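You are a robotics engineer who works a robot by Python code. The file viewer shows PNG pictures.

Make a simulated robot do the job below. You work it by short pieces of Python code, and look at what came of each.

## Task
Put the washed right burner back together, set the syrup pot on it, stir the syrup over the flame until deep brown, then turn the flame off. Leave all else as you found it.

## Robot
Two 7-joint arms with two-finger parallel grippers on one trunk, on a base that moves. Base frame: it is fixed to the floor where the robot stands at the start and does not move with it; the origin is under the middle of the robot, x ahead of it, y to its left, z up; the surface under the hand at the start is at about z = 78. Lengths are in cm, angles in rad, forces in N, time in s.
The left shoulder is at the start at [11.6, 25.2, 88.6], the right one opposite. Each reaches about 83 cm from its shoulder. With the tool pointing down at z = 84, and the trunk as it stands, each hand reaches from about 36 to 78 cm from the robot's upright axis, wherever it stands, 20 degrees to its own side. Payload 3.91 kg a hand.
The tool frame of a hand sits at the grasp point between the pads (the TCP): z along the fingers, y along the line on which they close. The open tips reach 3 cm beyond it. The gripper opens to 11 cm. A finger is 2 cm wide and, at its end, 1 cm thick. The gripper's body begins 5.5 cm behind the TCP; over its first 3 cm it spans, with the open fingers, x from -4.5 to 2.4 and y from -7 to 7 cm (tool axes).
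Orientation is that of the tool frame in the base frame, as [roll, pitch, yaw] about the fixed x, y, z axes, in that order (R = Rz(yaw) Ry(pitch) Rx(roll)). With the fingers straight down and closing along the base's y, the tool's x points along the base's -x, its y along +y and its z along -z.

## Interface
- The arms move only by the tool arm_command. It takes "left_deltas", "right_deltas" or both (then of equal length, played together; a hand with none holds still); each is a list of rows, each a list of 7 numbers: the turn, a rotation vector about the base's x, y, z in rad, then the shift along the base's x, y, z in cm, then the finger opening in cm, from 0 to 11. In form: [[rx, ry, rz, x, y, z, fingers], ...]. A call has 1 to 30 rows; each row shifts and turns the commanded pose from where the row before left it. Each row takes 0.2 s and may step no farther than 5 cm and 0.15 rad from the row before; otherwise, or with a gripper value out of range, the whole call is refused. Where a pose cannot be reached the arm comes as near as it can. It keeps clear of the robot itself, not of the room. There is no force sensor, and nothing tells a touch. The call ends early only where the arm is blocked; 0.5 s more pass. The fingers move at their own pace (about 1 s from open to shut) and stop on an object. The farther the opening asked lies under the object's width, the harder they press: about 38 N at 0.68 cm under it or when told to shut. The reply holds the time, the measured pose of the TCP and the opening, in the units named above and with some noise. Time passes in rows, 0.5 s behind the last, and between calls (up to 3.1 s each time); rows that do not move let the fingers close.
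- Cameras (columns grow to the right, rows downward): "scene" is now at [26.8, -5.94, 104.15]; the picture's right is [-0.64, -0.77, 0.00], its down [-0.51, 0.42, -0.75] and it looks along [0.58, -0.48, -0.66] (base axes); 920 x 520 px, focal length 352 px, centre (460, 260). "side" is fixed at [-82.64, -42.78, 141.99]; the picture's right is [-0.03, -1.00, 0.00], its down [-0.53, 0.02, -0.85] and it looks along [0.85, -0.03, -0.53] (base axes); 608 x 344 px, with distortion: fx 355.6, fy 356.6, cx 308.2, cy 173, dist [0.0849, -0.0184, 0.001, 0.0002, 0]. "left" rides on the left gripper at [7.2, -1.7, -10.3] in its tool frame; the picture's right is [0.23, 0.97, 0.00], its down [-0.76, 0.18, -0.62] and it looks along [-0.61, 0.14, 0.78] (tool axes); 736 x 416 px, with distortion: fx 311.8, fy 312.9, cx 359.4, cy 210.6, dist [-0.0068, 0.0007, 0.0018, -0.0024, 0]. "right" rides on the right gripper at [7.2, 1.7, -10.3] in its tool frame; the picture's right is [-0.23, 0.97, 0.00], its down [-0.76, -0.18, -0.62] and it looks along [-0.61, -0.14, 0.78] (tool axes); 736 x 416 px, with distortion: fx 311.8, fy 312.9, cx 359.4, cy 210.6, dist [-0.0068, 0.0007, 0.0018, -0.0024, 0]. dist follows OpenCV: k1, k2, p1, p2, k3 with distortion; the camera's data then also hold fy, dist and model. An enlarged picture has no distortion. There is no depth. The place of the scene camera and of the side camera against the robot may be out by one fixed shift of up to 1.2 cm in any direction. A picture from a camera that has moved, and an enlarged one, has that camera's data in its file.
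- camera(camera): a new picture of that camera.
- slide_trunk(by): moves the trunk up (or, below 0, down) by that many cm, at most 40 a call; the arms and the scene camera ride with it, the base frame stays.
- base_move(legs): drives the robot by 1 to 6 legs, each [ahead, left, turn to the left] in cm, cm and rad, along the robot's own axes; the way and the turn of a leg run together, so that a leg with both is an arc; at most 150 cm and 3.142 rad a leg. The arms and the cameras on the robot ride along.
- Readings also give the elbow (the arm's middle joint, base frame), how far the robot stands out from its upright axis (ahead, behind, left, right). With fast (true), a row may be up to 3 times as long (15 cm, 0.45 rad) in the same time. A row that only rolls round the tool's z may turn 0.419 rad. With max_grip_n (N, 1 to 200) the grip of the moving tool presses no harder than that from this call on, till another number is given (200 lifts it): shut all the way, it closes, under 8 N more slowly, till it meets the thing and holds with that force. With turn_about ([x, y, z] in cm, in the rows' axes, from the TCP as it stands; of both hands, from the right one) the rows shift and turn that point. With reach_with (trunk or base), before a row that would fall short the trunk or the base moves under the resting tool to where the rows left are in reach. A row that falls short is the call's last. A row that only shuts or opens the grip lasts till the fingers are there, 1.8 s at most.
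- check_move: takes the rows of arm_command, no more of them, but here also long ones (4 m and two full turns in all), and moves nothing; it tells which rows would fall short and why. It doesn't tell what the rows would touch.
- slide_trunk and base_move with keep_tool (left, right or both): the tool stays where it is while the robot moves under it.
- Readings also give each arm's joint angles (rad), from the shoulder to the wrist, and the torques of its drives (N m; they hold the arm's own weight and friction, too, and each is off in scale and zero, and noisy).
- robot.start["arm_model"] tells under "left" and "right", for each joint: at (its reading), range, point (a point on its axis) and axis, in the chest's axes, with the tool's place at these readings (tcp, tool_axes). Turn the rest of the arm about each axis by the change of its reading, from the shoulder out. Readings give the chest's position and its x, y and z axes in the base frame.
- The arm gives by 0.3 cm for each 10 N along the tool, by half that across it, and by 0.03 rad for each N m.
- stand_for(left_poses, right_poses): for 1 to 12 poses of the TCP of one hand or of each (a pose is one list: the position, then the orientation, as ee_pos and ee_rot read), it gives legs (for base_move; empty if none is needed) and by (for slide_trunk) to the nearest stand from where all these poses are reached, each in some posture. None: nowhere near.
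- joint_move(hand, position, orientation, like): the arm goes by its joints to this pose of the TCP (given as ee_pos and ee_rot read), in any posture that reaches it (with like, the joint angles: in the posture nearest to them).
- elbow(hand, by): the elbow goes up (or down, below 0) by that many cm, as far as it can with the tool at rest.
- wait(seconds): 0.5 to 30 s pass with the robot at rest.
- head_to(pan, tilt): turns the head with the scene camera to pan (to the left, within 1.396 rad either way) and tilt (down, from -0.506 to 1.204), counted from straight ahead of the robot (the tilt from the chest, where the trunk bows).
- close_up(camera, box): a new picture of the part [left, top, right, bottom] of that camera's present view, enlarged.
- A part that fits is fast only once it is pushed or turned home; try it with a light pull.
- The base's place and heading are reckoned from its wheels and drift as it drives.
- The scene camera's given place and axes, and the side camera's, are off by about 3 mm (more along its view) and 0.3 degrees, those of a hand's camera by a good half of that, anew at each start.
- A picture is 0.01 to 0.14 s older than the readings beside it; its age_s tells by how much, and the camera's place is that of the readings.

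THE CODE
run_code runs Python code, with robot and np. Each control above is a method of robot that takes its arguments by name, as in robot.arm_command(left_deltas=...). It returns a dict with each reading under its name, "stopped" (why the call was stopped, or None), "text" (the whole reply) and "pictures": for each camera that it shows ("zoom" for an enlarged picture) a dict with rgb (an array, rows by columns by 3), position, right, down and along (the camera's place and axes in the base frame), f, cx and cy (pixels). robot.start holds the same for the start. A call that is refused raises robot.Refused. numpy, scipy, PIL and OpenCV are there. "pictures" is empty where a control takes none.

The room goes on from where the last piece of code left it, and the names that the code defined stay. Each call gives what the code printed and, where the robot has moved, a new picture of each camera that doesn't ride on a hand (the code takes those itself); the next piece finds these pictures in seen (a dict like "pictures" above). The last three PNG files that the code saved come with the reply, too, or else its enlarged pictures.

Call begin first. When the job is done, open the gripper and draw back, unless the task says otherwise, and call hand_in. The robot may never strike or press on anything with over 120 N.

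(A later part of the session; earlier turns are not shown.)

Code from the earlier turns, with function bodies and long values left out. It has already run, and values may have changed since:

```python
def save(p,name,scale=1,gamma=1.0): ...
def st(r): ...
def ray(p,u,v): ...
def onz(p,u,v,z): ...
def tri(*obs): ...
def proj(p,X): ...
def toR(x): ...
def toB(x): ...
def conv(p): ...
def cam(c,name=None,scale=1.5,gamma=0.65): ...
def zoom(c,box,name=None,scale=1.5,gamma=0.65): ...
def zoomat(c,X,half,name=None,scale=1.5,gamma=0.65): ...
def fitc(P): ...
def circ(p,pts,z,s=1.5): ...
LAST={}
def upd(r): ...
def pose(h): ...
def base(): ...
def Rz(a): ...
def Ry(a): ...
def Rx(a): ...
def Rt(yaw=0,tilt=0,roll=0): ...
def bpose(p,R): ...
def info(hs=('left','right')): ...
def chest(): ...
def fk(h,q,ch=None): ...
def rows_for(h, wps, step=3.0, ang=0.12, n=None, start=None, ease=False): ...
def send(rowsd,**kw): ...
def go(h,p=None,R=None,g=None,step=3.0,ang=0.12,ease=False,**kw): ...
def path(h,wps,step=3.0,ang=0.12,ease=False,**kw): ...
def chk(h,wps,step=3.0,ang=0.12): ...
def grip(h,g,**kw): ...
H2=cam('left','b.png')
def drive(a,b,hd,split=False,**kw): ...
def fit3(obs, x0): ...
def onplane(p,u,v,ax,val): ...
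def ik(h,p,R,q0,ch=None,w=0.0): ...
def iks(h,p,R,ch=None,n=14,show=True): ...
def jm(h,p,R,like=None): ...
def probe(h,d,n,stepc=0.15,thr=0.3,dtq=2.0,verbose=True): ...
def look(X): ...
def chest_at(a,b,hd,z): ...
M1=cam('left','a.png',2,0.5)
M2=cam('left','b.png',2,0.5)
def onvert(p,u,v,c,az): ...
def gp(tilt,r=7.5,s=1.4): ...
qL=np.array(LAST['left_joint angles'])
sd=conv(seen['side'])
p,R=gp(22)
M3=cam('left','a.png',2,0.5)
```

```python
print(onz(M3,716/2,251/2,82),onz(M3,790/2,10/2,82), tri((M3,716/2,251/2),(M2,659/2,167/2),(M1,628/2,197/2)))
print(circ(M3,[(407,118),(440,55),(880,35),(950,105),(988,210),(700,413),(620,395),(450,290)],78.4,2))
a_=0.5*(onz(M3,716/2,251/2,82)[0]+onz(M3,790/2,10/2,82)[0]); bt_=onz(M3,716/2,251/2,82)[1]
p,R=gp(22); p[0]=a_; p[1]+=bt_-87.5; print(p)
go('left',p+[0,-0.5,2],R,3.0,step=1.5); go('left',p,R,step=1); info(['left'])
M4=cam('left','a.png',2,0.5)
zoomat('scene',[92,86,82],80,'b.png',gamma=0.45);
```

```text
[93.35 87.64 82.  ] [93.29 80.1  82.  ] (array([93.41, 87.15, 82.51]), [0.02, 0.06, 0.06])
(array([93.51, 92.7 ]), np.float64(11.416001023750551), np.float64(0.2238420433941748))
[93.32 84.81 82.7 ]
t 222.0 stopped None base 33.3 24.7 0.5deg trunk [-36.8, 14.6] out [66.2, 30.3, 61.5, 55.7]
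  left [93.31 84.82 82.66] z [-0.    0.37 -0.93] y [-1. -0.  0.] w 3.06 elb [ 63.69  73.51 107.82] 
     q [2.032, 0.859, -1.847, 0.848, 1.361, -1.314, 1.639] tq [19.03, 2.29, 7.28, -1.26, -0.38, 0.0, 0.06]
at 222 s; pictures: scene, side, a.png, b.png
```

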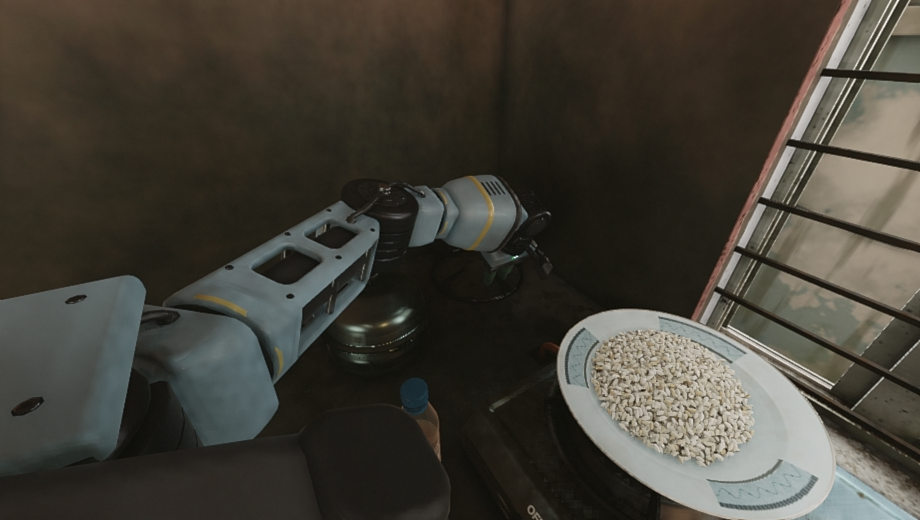

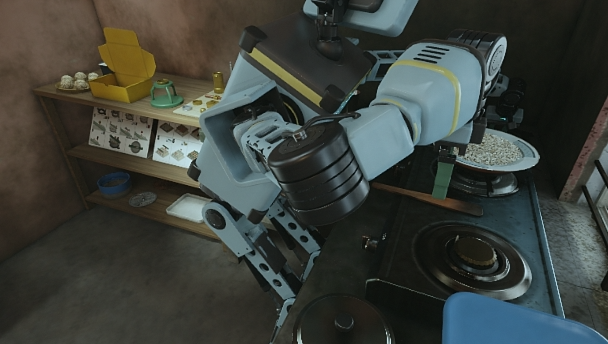

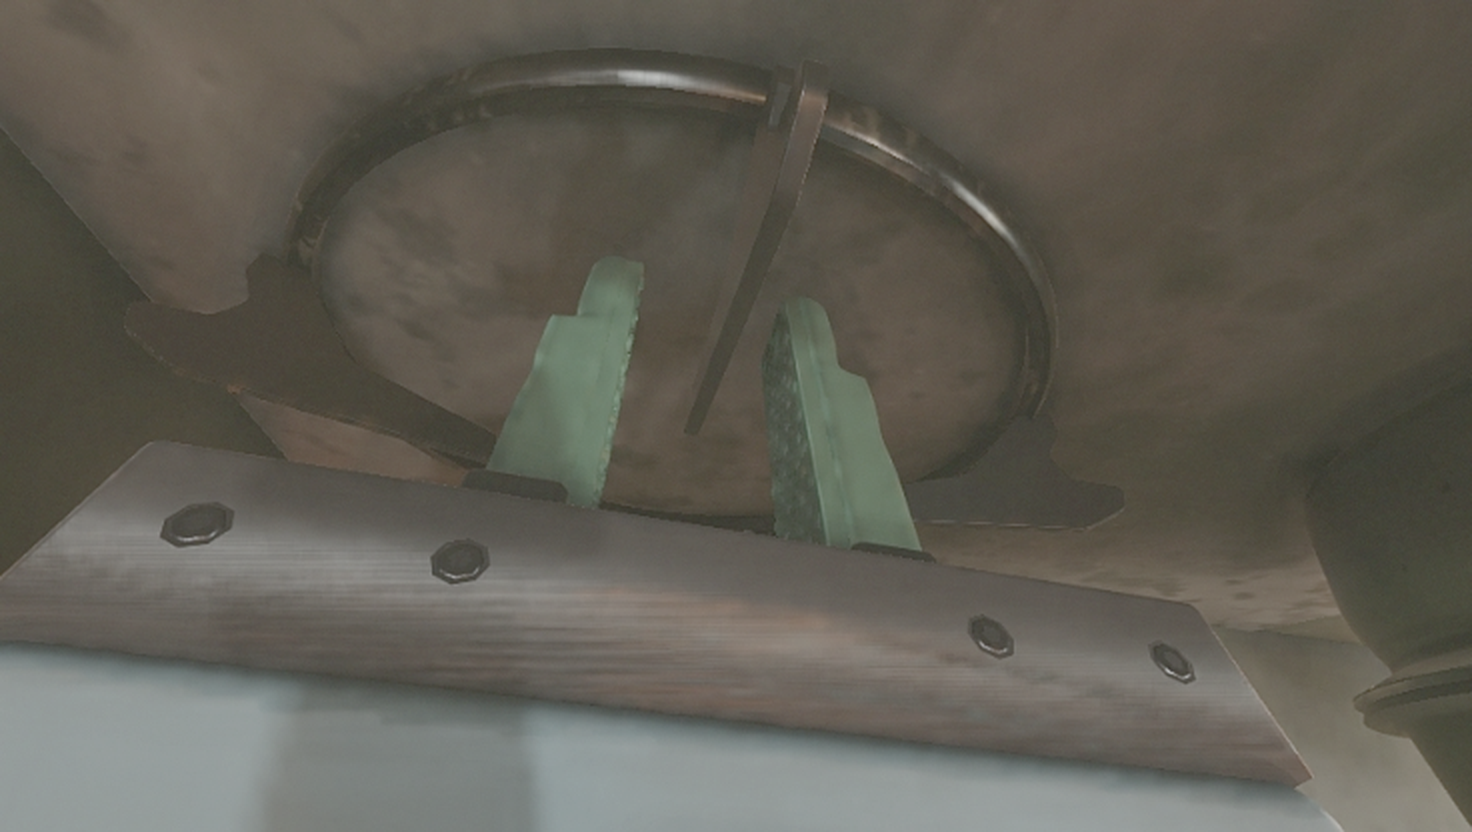

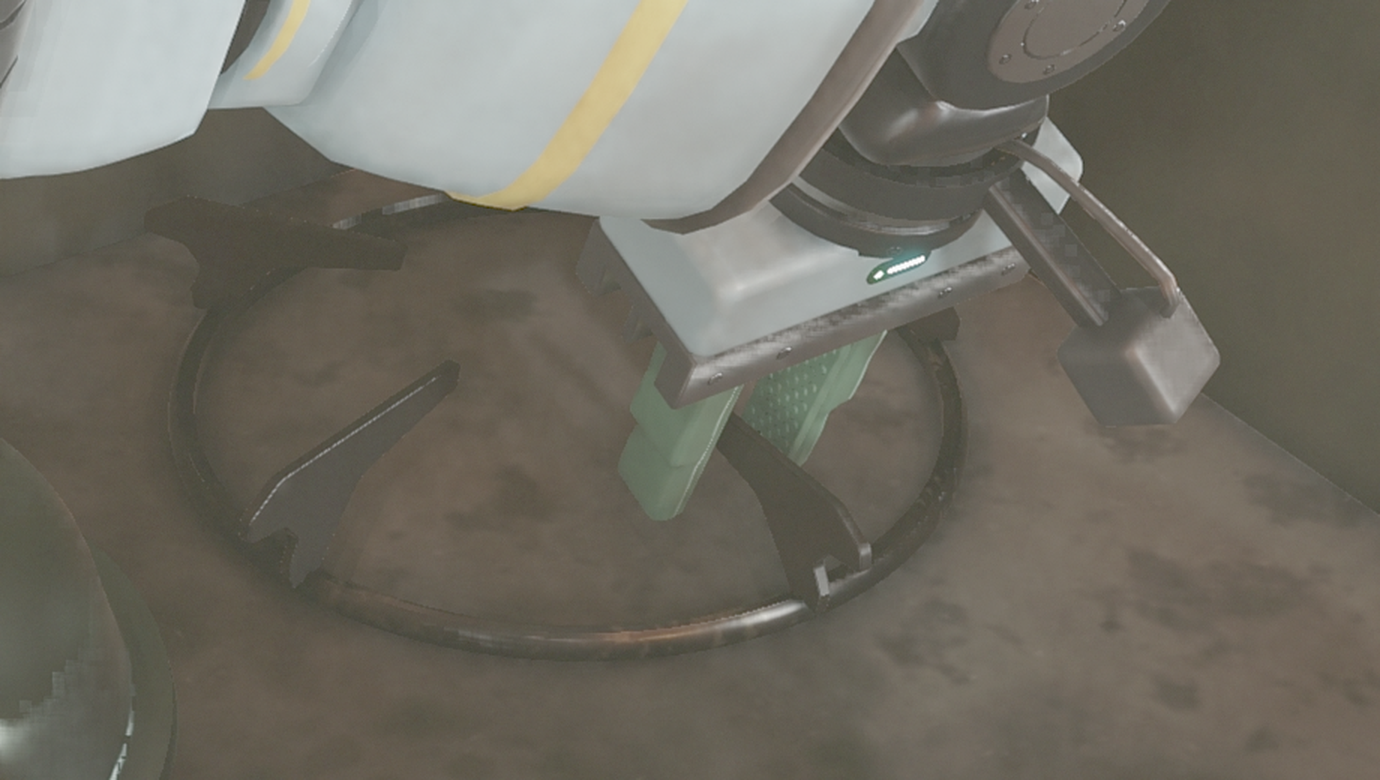

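```python
print(tri((M4,692/2,433/2),(M3,716/2,251/2)))
grip('left',1.2,max_grip_n=200); grip('left',0.0); upd(robot.wait(seconds=0.5)); info(['left'])
M5=cam('left','a.png',2,0.5); PG5=pose('left')
go('left',pose('left')[0]+[0,0,2.5],None,step=0.5); upd(robot.wait(seconds=2)); info(['left'])
M6=cam('left','b.png',2,0.5)
zoomat('scene',[92,90,82],80,'c.png',gamma=0.45);
```

```text
(array([93.39, 87.22, 82.41]), [0.01, 0.01])
t 223.7 stopped None base 33.3 24.7 0.5deg trunk [-36.4, 15.0] out [66.3, 30.3, 61.6, 55.7]
  left [93.28 84.91 82.72] z [ 0.    0.38 -0.93] y [-1. -0. -0.] w 0.38 elb [ 63.6   73.81 107.85] 
     q [2.032, 0.859, -1.845, 0.845, 1.358, -1.314, 1.637] tq [19.29, 1.22, 7.08, -1.5, -0.14, 0.04, -0.07]
t 227.2 stopped None base 33.3 24.7 0.5deg trunk [-36.4, 15.0] out [66.3, 30.2, 61.6, 55.6]
  left [93.31 84.82 85.21] z [ 0.    0.38 -0.93] y [-1. -0. -0.] w 0.38 elb [ 63.2   74.15 109.  ] 
     q [2.075, 0.88, -1.831, 0.883, 1.342, -1.363, 1.637] tq [20.65, 1.13, 7.78, -1.41, -0.77, -0.05, 0.04]
at 227 s; pictures: scene, side, a.png, b.png, c.png
```

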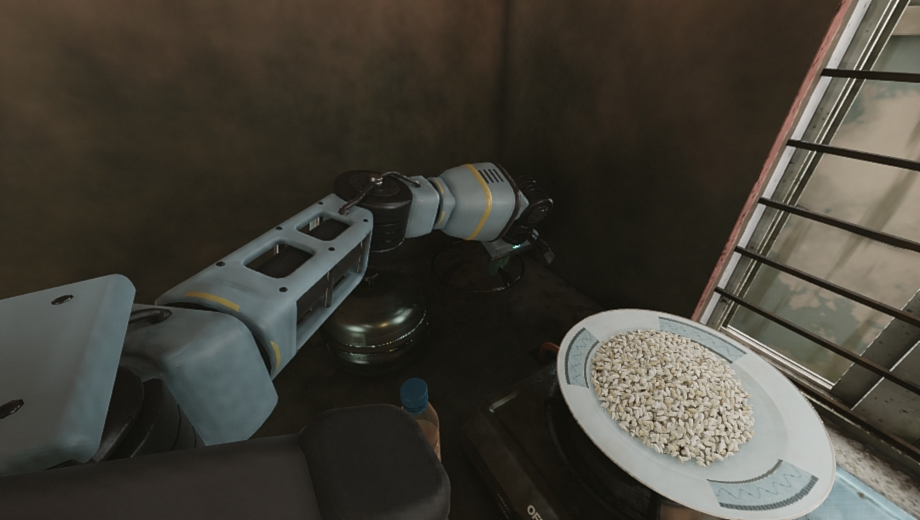

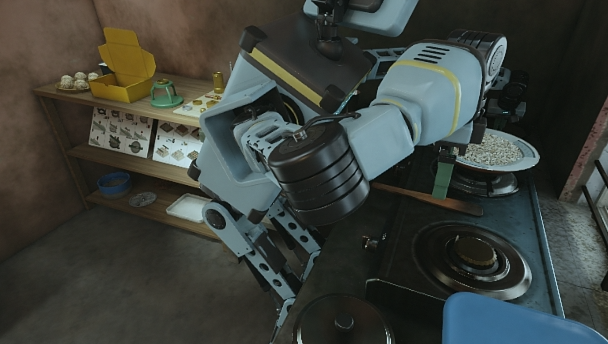

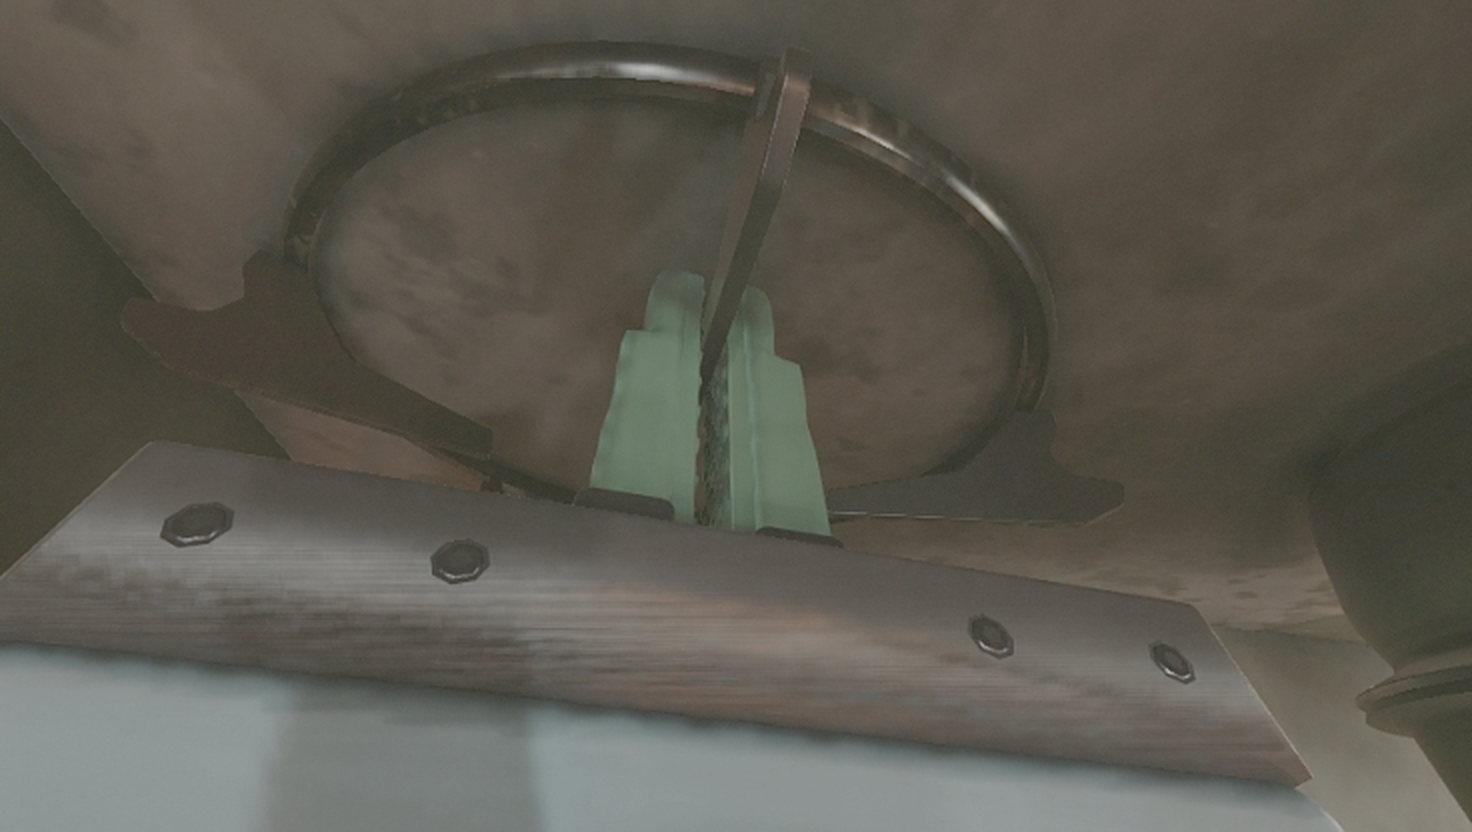

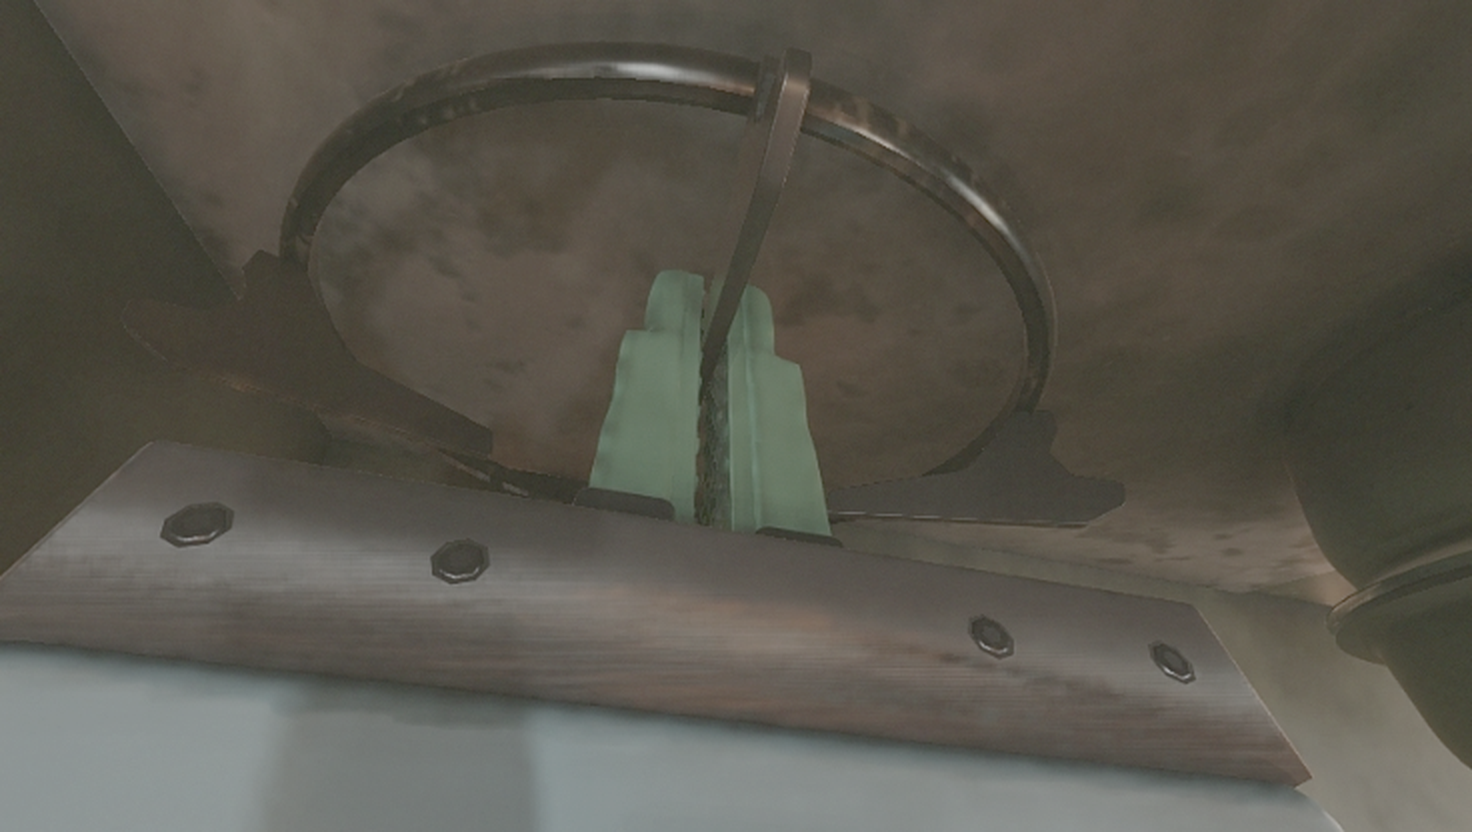

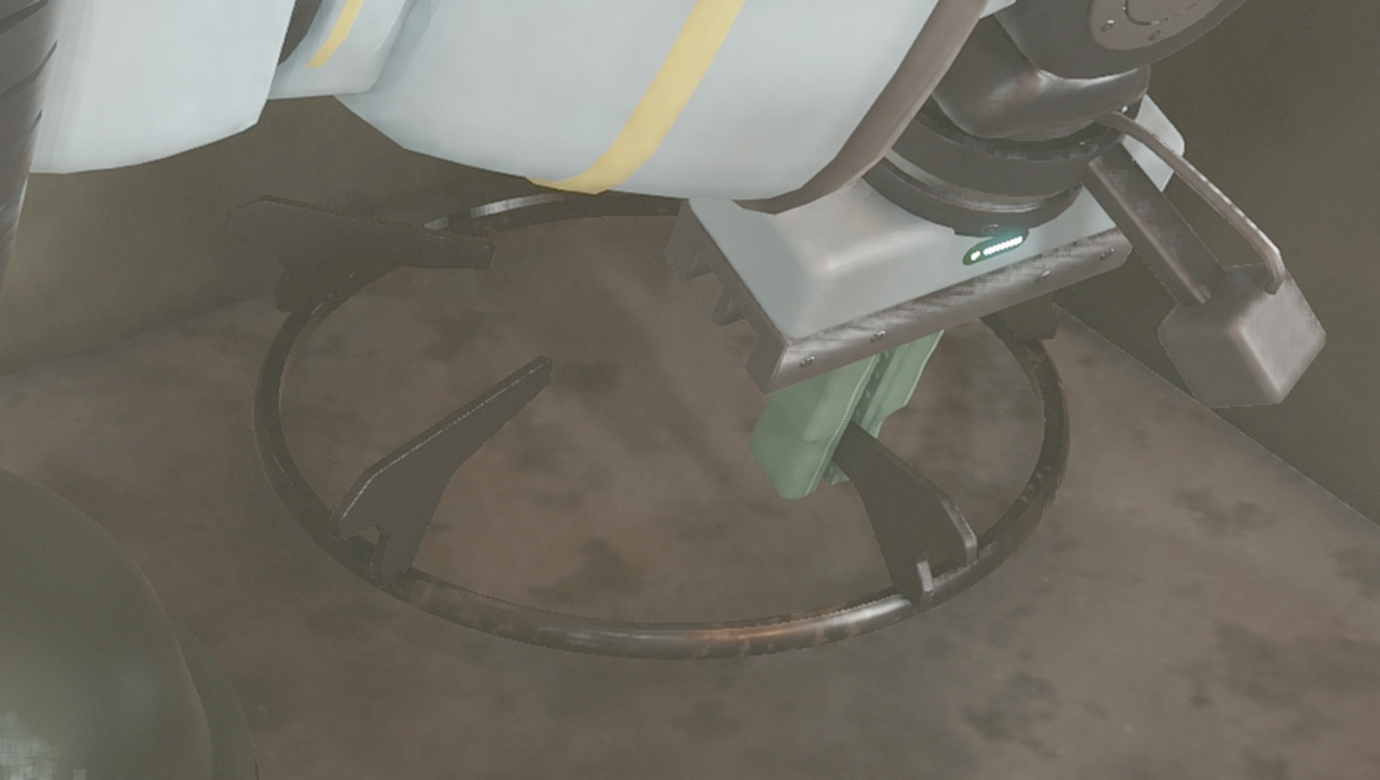

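```python
ring_px=[(297,235),(330,160),(450,88),(620,68),(860,125),(960,192),(1038,330),(1030,395)]
for z in (78.35,78.5,78.8): print(z,circ(M5,ring_px,z,2))
c=circ(M5,ring_px,78.4,2)[0]
groff=PG5[1].T@(np.r_[c,78.0]-PG5[0]); print('grate bottom centre in tool',groff, np.r_[c,78.0]-PG5[0])
Rg=Rt(90,22)
go('left',[92,82.5,90],Rg,step=1.2,ease=True)
go('left',[89,79,106],Rg,step=2,ease=True); print(LAST['left_gripper_width'])
chk('left',[([80,62,111],Rt(55,22)),([72,46,111],Rt(10,22))])
M7=cam('left','a.png',2,0.5); info(['left'])
```

```text
78.35 (array([93.61, 92.95]), np.float64(11.56877931124778), np.float64(0.07424915914578278))
78.5 (array([93.63, 92.7 ]), np.float64(11.415075423144023), np.float64(0.0732626778464951))
78.8 (array([93.67, 92.21]), np.float64(11.10766764693701), np.float64(0.07128971524727135))
grate bottom centre in tool [-5.6  -0.34  7.36] [ 0.34  7.95 -4.72]
0.38
every row is in reach
t 232.1 stopped None base 33.3 24.7 0.5deg trunk [-36.4, 15.0] out [61.8, 30.1, 58.3, 55.7]
  left [ 88.89  79.07 105.93] z [-0.    0.37 -0.93] y [-1. -0.  0.] w 0.38 elb [ 58.9   76.71 117.13] 
     q [2.436, 1.0, -1.723, 1.258, 1.326, -1.847, 1.735] tq [18.59, -3.37, 9.7, -0.24, -0.78, -0.23, 0.02]
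at 232 s; pictures: scene, side, a.png
```

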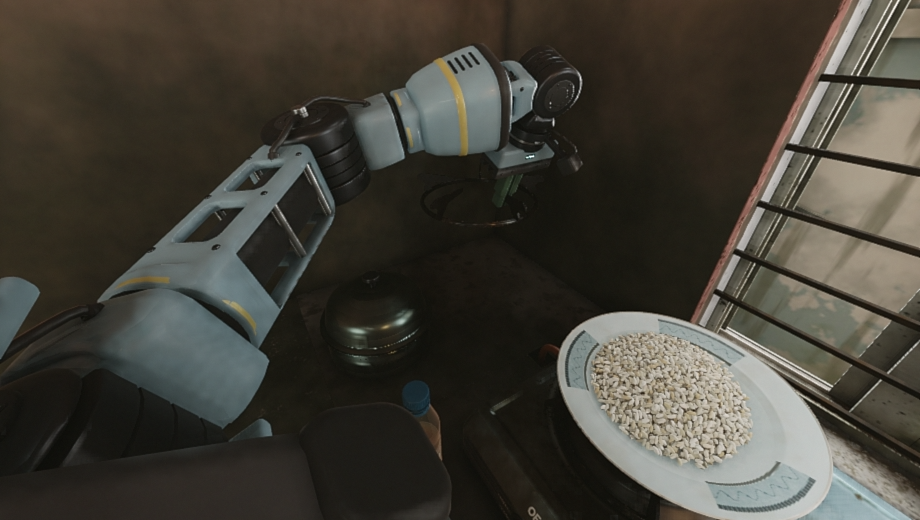

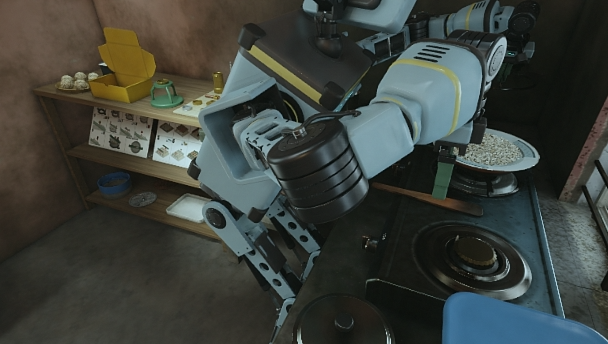

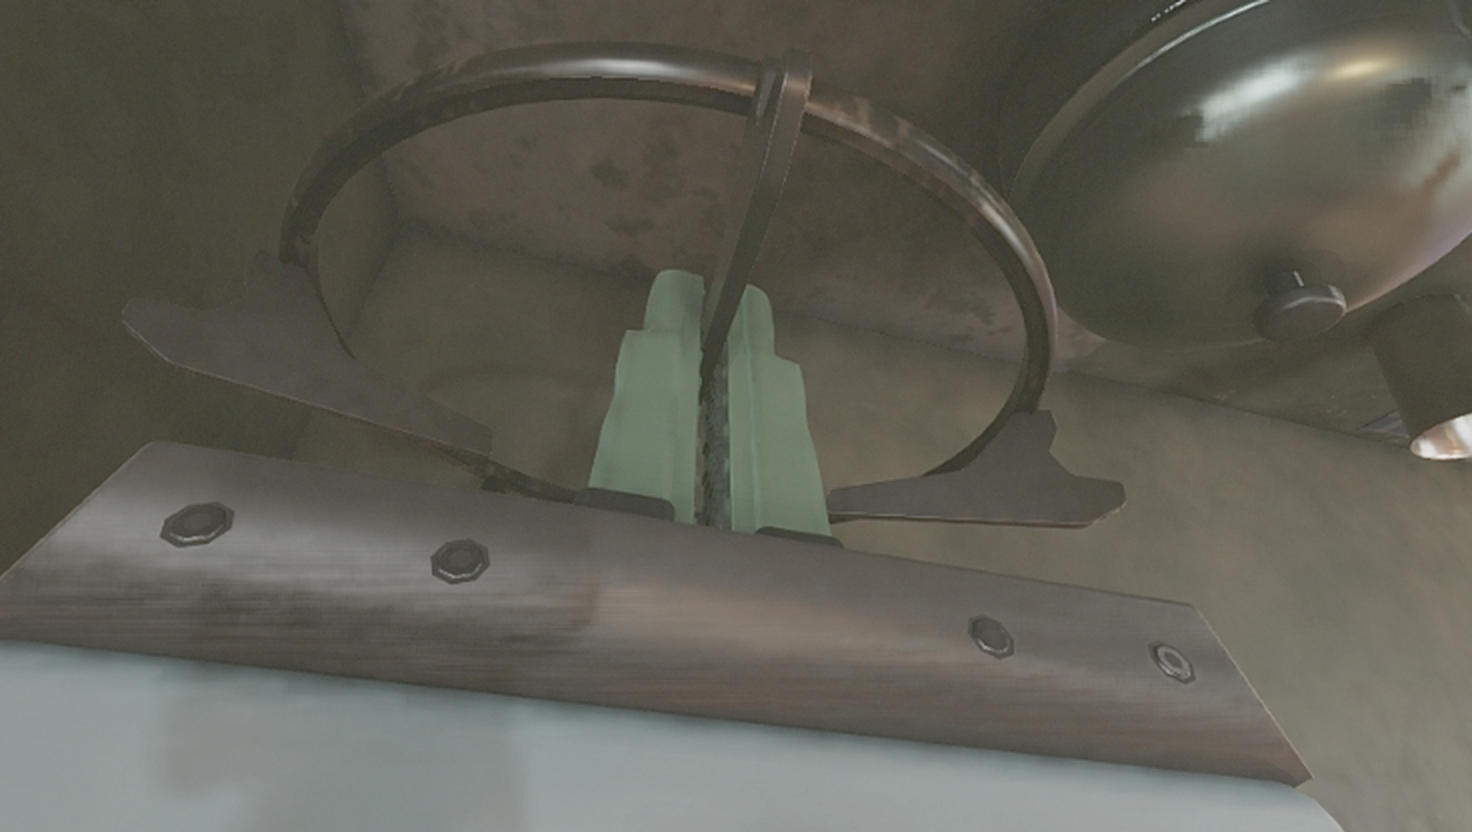

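```python
go('left',[85,72,110],Rt(75,22),step=2,ang=0.08,ease=True)
go('left',[75,50,110],Rt(15,22),step=2.5,ang=0.1,ease=True); print(LAST['left_gripper_width']); info(['left'])
M8=cam('left','a.png',1.5,0.55)
```

```text
0.38
t 237.6 stopped None base 33.3 24.7 0.5deg trunk [-36.9, 14.5] out [47.4, 30.1, 57.9, 55.7]
  left [ 74.89  49.81 109.97] z [ 0.36  0.09 -0.93] y [-0.26  0.97 -0.01] w 0.38 elb [ 58.38  76.56 120.24] 
     q [2.555, 0.986, -1.48, 2.248, 1.698, -1.756, 1.51] tq [13.03, -2.35, 9.09, -3.17, -0.81, 0.06, 0.08]
at 238 s; pictures: scene, side, a.png
```

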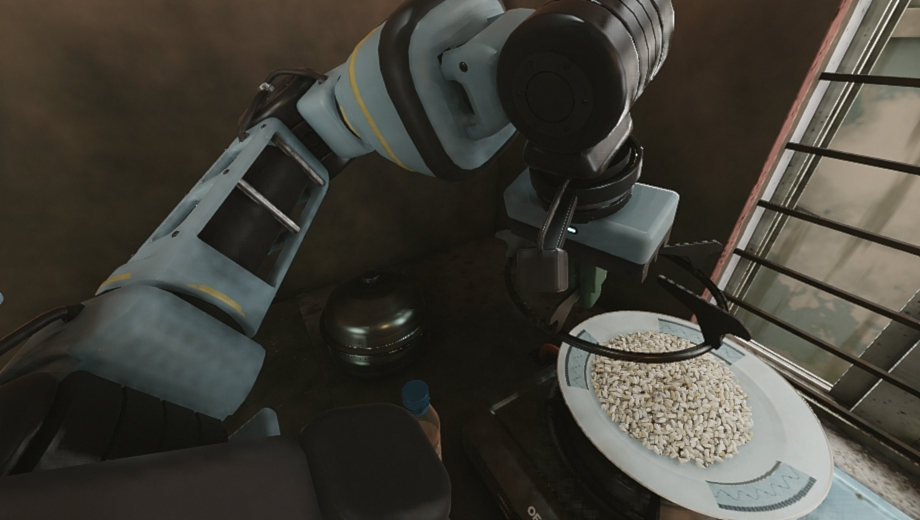

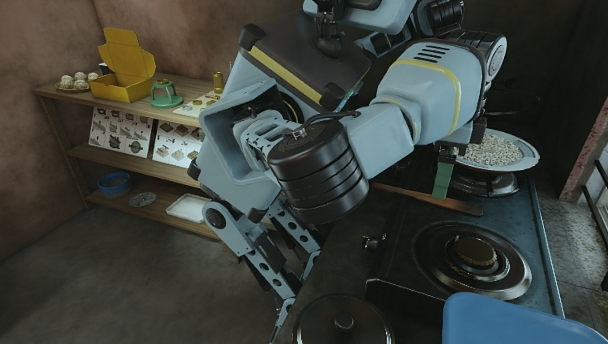

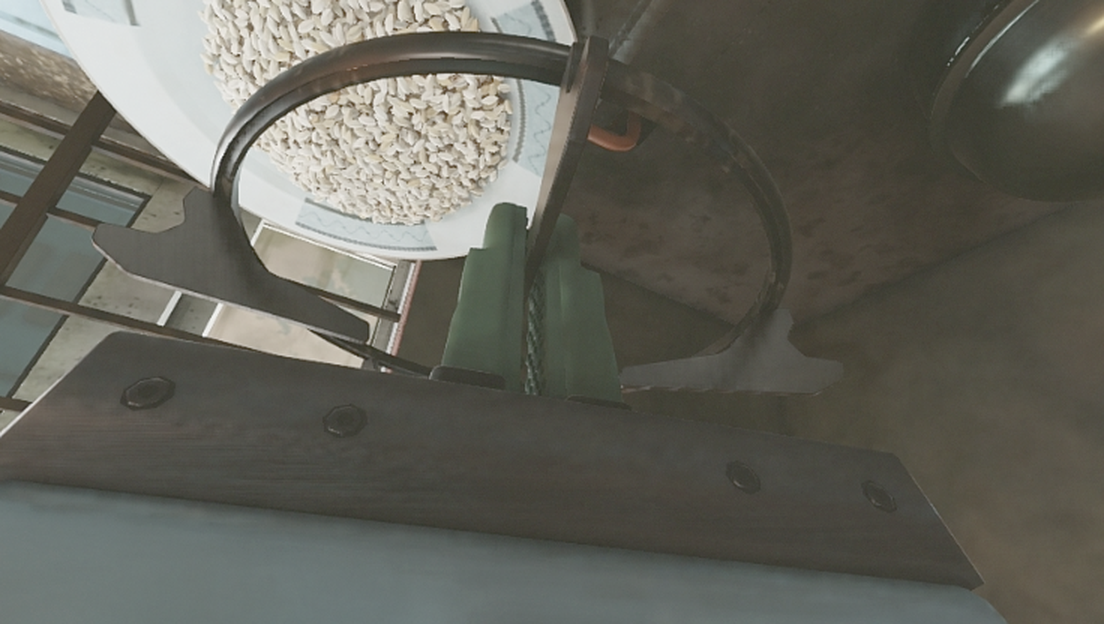

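```python
drive(25,-3,0); info(); print(LAST['left_gripper_width'])
look([85,6,88])
Rg=Rt(-18,22)
def grate_tcp(c,zb,R=Rg): return np.r_[c,zb]-R@groff
go('left',grate_tcp([85.2,8.5],101),Rg,step=2,ang=0.08,ease=True); info(['left'])
N1=cam('left','a.png',2,0.65)
N2=zoomat('scene',[85,5,92],170,'b.png')
```

```text
t 240.7 stopped None base 24.3 -3.6 0.2deg trunk [-36.8, 14.6] out [47.4, 30.1, 58.0, 55.6]
  left [ 66.37  21.48 109.98] z [ 0.36  0.09 -0.93] y [-0.26  0.97 -0.01] w 0.38 elb [ 49.44  48.02 119.84] 
     q [2.555, 0.986, -1.48, 2.246, 1.698, -1.756, 1.51] tq [13.12, -1.7, 9.3, -3.55, -0.72, 0.15, 0.0]
  right [ 66.93 -25.86 108.98] z [ 0.  0. -1.] y [-0.  1.  0.] w 9.96 elb [ 52.51 -52.53 120.25] 
     q [2.506, 0.887, -1.518, 1.998, -1.166, 1.794, -1.976] tq [14.52, -3.18, 7.51, -3.63, 0.02, 0.23, -0.08]
0.38
t 245.3 stopped None base 24.3 -3.6 0.2deg trunk [-36.8, 14.6] out [55.7, 30.1, 50.4, 55.7]
  left [ 77.58  11.09 105.71] z [ 0.36 -0.11 -0.93] y [0.31 0.95 0.  ] w 0.38 elb [ 57.65  40.65 118.02] 
     q [2.34, 0.686, -1.504, 1.885, 1.532, -1.489, 0.894] tq [19.19, 0.74, 11.17, -1.8, -0.55, 0.46, 0.07]
at 245 s; pictures: scene, side, a.png, b.png
```

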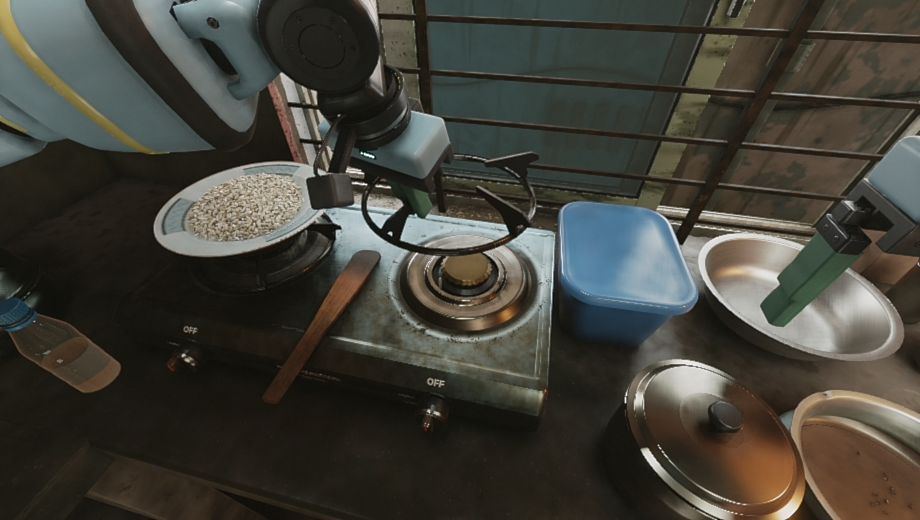

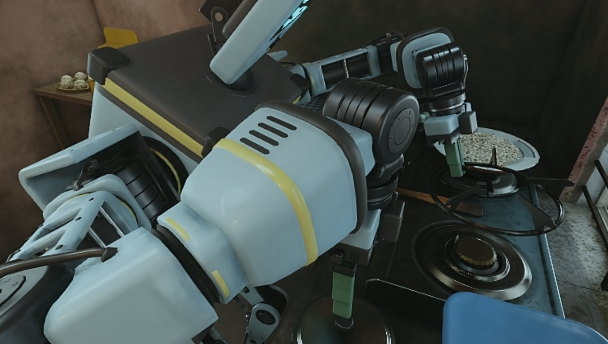

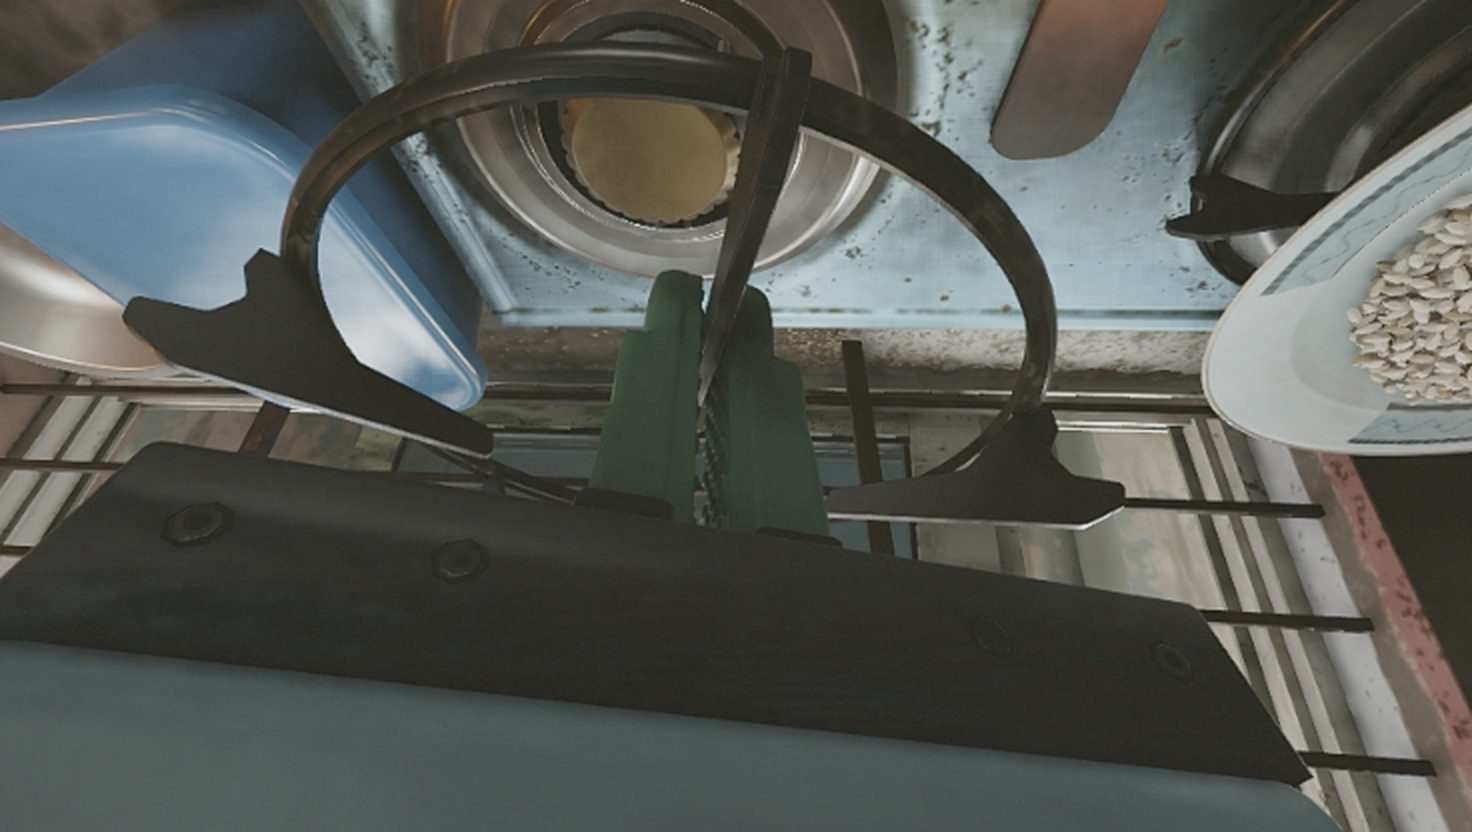

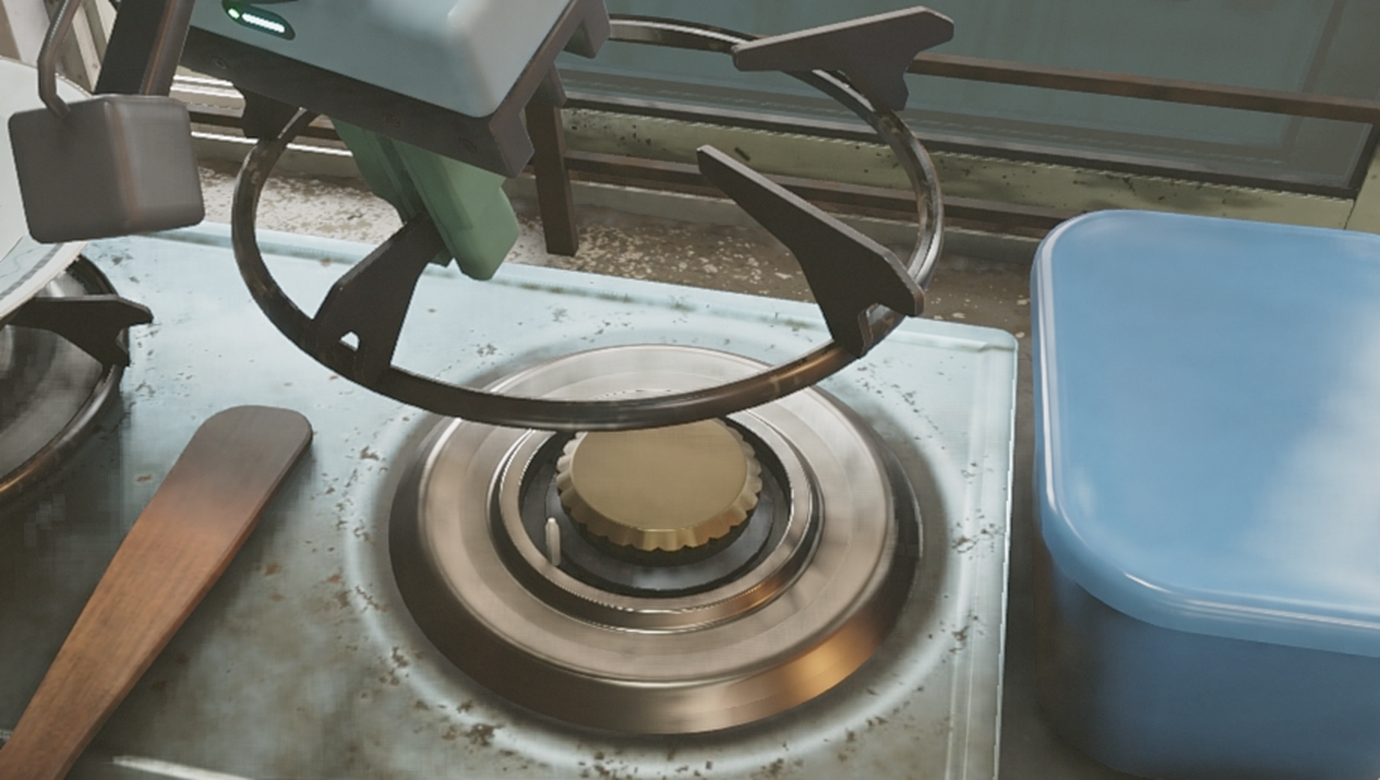

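```python
print('cap',circ(N1,[(572,150),(728,158),(650,222),(587,112),(712,115),(600,205),(705,205)],88.9,2))
print('tray',circ(N1,[(897,50),(880,195),(800,255),(640,273),(560,245),(480,180),(418,30)],86.3,2))
print('scene tray',circ(N2,[(389,540),(921,545),(655,344),(660,735),(470,680),(850,675)],86.0),'cap',circ(N2,[(571,470),(748,470),(660,529),(600,432),(720,425)],88.6))
print('tub edge',onz(N2,1035/1.5,400/1.5,93),onz(N1,400/2,255/2,93))
c=circ(N1,[(572,150),(728,158),(650,222),(587,112),(712,115),(600,205),(705,205)],88.9,2)[0]
go('left',grate_tcp(c+[0,0.5],94),Rg,step=1.5,ease=True); go('left',grate_tcp(c,89.5),Rg,step=1.2,ease=True); info(['left'])
N3=cam('left','a.png',2,0.65)
N4=zoomat('scene',[85,6,88],120,'b.png')
N5=zoom('side',[400,190,560,310],'c.png',2,0.6)
```

```text
cap (array([84.72,  5.93]), np.float64(3.5285741985562304), np.float64(0.22968368182531185))
tray (array([84.44,  6.37]), np.float64(10.807587840119439), np.float64(0.459919017232405))
scene tray (array([84.17,  6.18]), np.float64(10.53789840604502), np.float64(0.03086597207020958)) cap (array([84.21,  5.94]), np.float64(3.3150219099512985), np.float64(0.18561764202423348))
tub edge [86.09 -7.32 93.  ] [86.06 -5.48 93.  ]
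t 248.8 stopped None base 24.3 -3.6 0.2deg trunk [-36.8, 14.6] out [55.4, 30.2, 49.3, 55.7]
  left [77.23  8.72 94.02] z [ 0.36 -0.12 -0.93] y [ 0.31  0.95 -0.  ] w 0.38 elb [ 59.39  39.79 113.1 ] 
     q [2.196, 0.648, -1.656, 1.958, 1.312, -1.312, 1.038] tq [18.96, 1.37, 11.29, -0.42, -0.7, 0.43, 0.06]
at 249 s; pictures: scene, side, a.png, b.png, c.png
```

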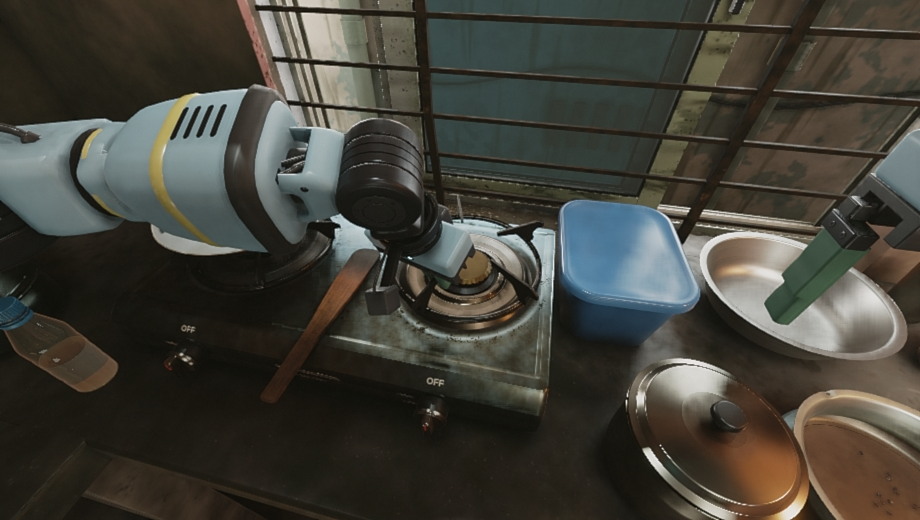

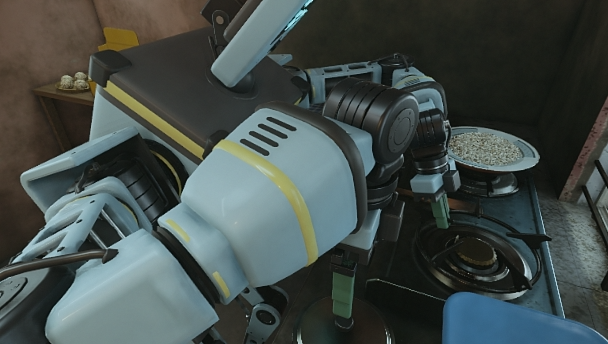

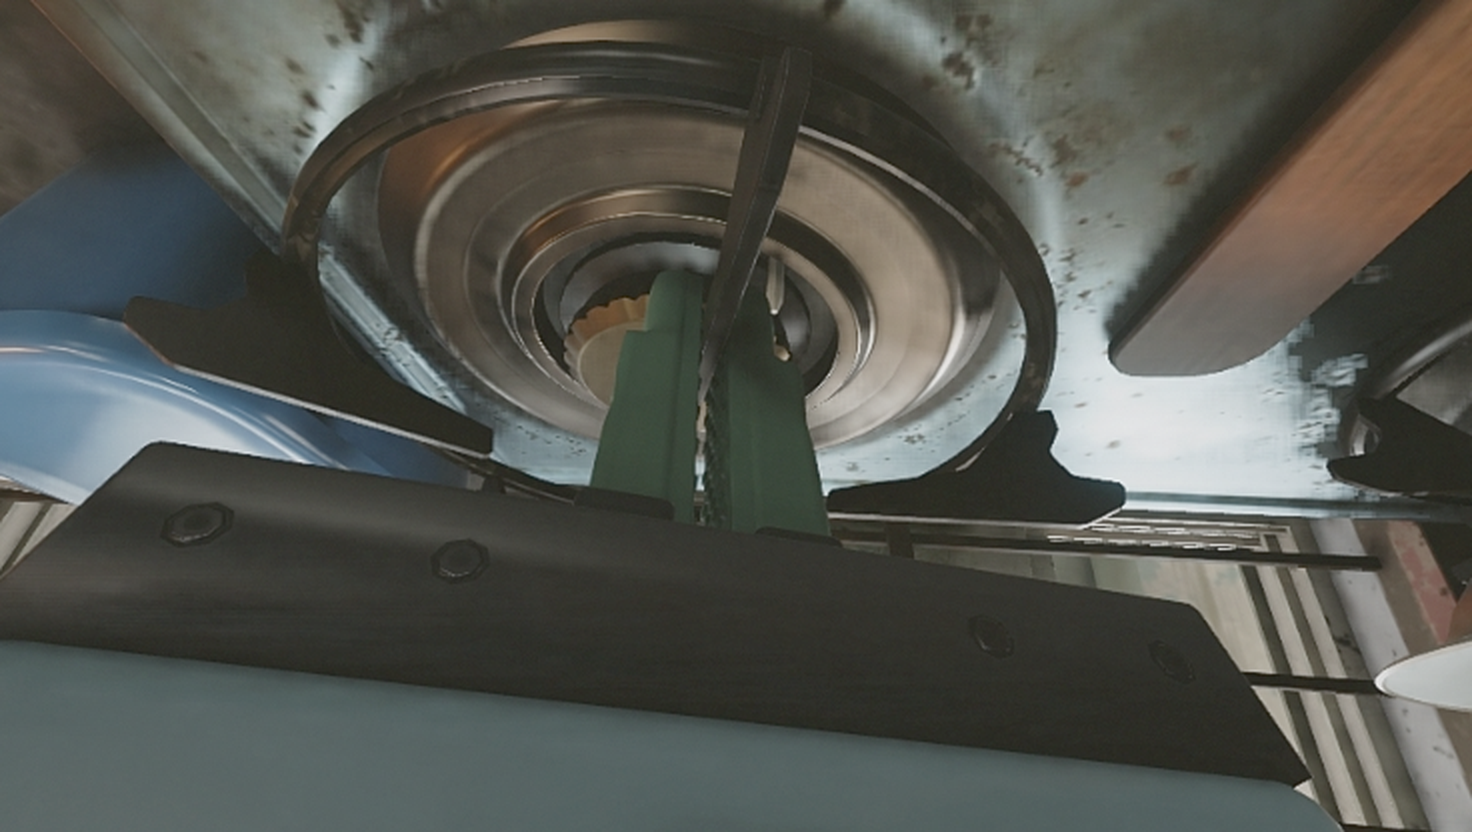

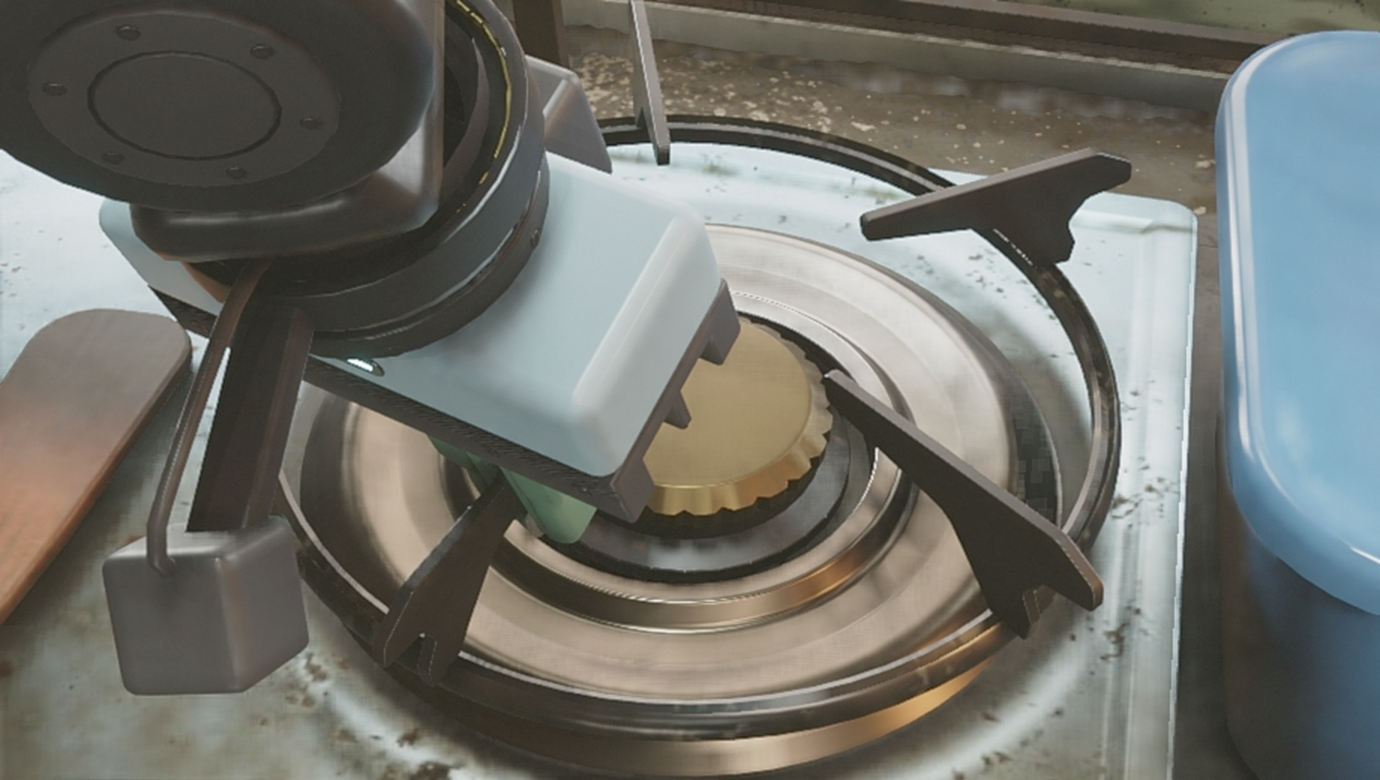

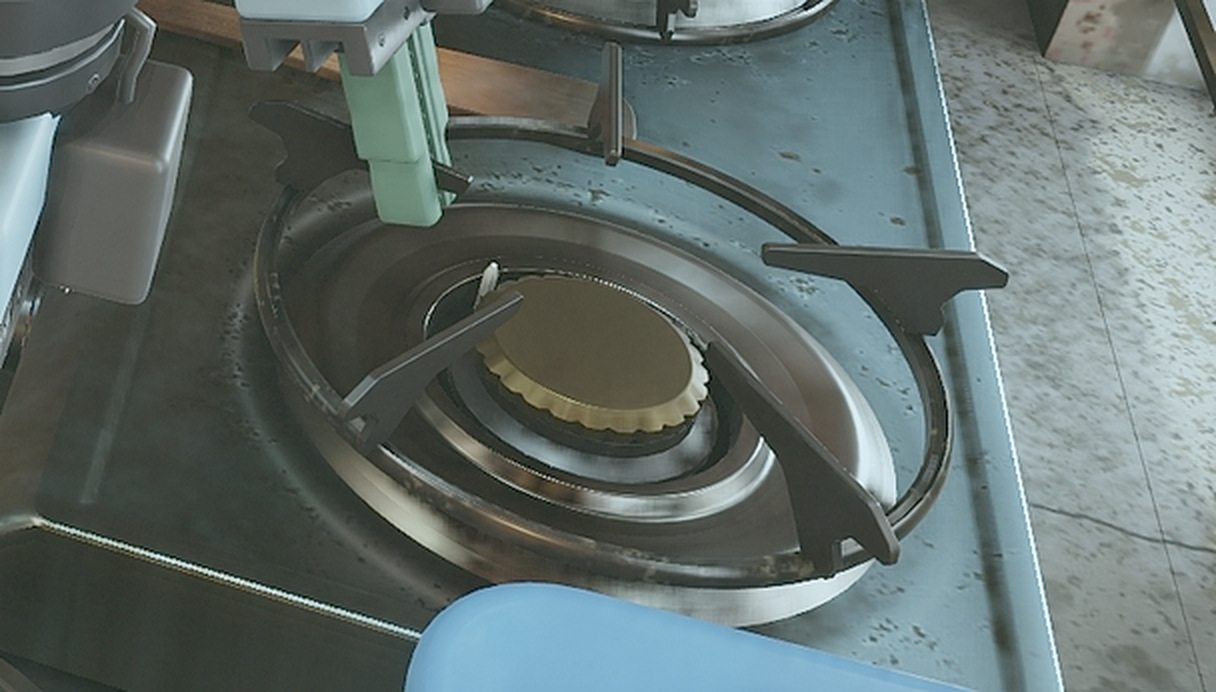

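```python
rp=[(1104,430),(690,722),(720,129),(1043,285),(900,682),(345,610),(850,155),(520,700)]
for z in (89.3,89.6): print('ring scene',z,circ(N4,rp,z))
print('tray scene',circ(N4,[(301,470),(1060,480),(690,772),(740,226),(900,735),(330,390)],86.0))
print('ring side',circ(N5,[(266,270),(941,420),(520,128),(720,572),(760,205),(480,515),(310,385)],89.6,2))
print('tray side',circ(N5,[(894,490),(720,627),(500,203),(850,590),(700,265),(420,530)],86.0,2))
pL,RL=pose('left')
print('ring hand',circ(N3,ring_px,pL[2]-4.72+0.5,2),'tray hand',circ(N3,[(378,200),(400,310),(500,410),(850,440),(960,365),(995,290),(600,20)],86.35,2))
```

```text
ring scene 89.3 (array([84.01,  6.27]), np.float64(11.216745195932459), np.float64(0.13428697458818917))
ring scene 89.6 (array([83.71,  6.21]), np.float64(11.1272498885184), np.float64(0.13321553596108693))
tray scene (array([84.2 ,  6.13]), np.float64(10.540686293453568), np.float64(0.15987189107466904))
ring side (array([83.4 ,  5.83]), np.float64(11.257742486130452), np.float64(0.08470395999542824))
tray side (array([83.91,  6.17]), np.float64(10.4659569384962), np.float64(0.2658909541781913))
ring hand (array([84.55,  6.04]), np.float64(11.496179797937078), np.float64(0.07470950741986826)) tray hand (array([85.34,  5.73]), np.float64(11.096647017831346), np.float64(0.48762889819797195))
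at 249 s; pictures: none, as the robot has not moved
```

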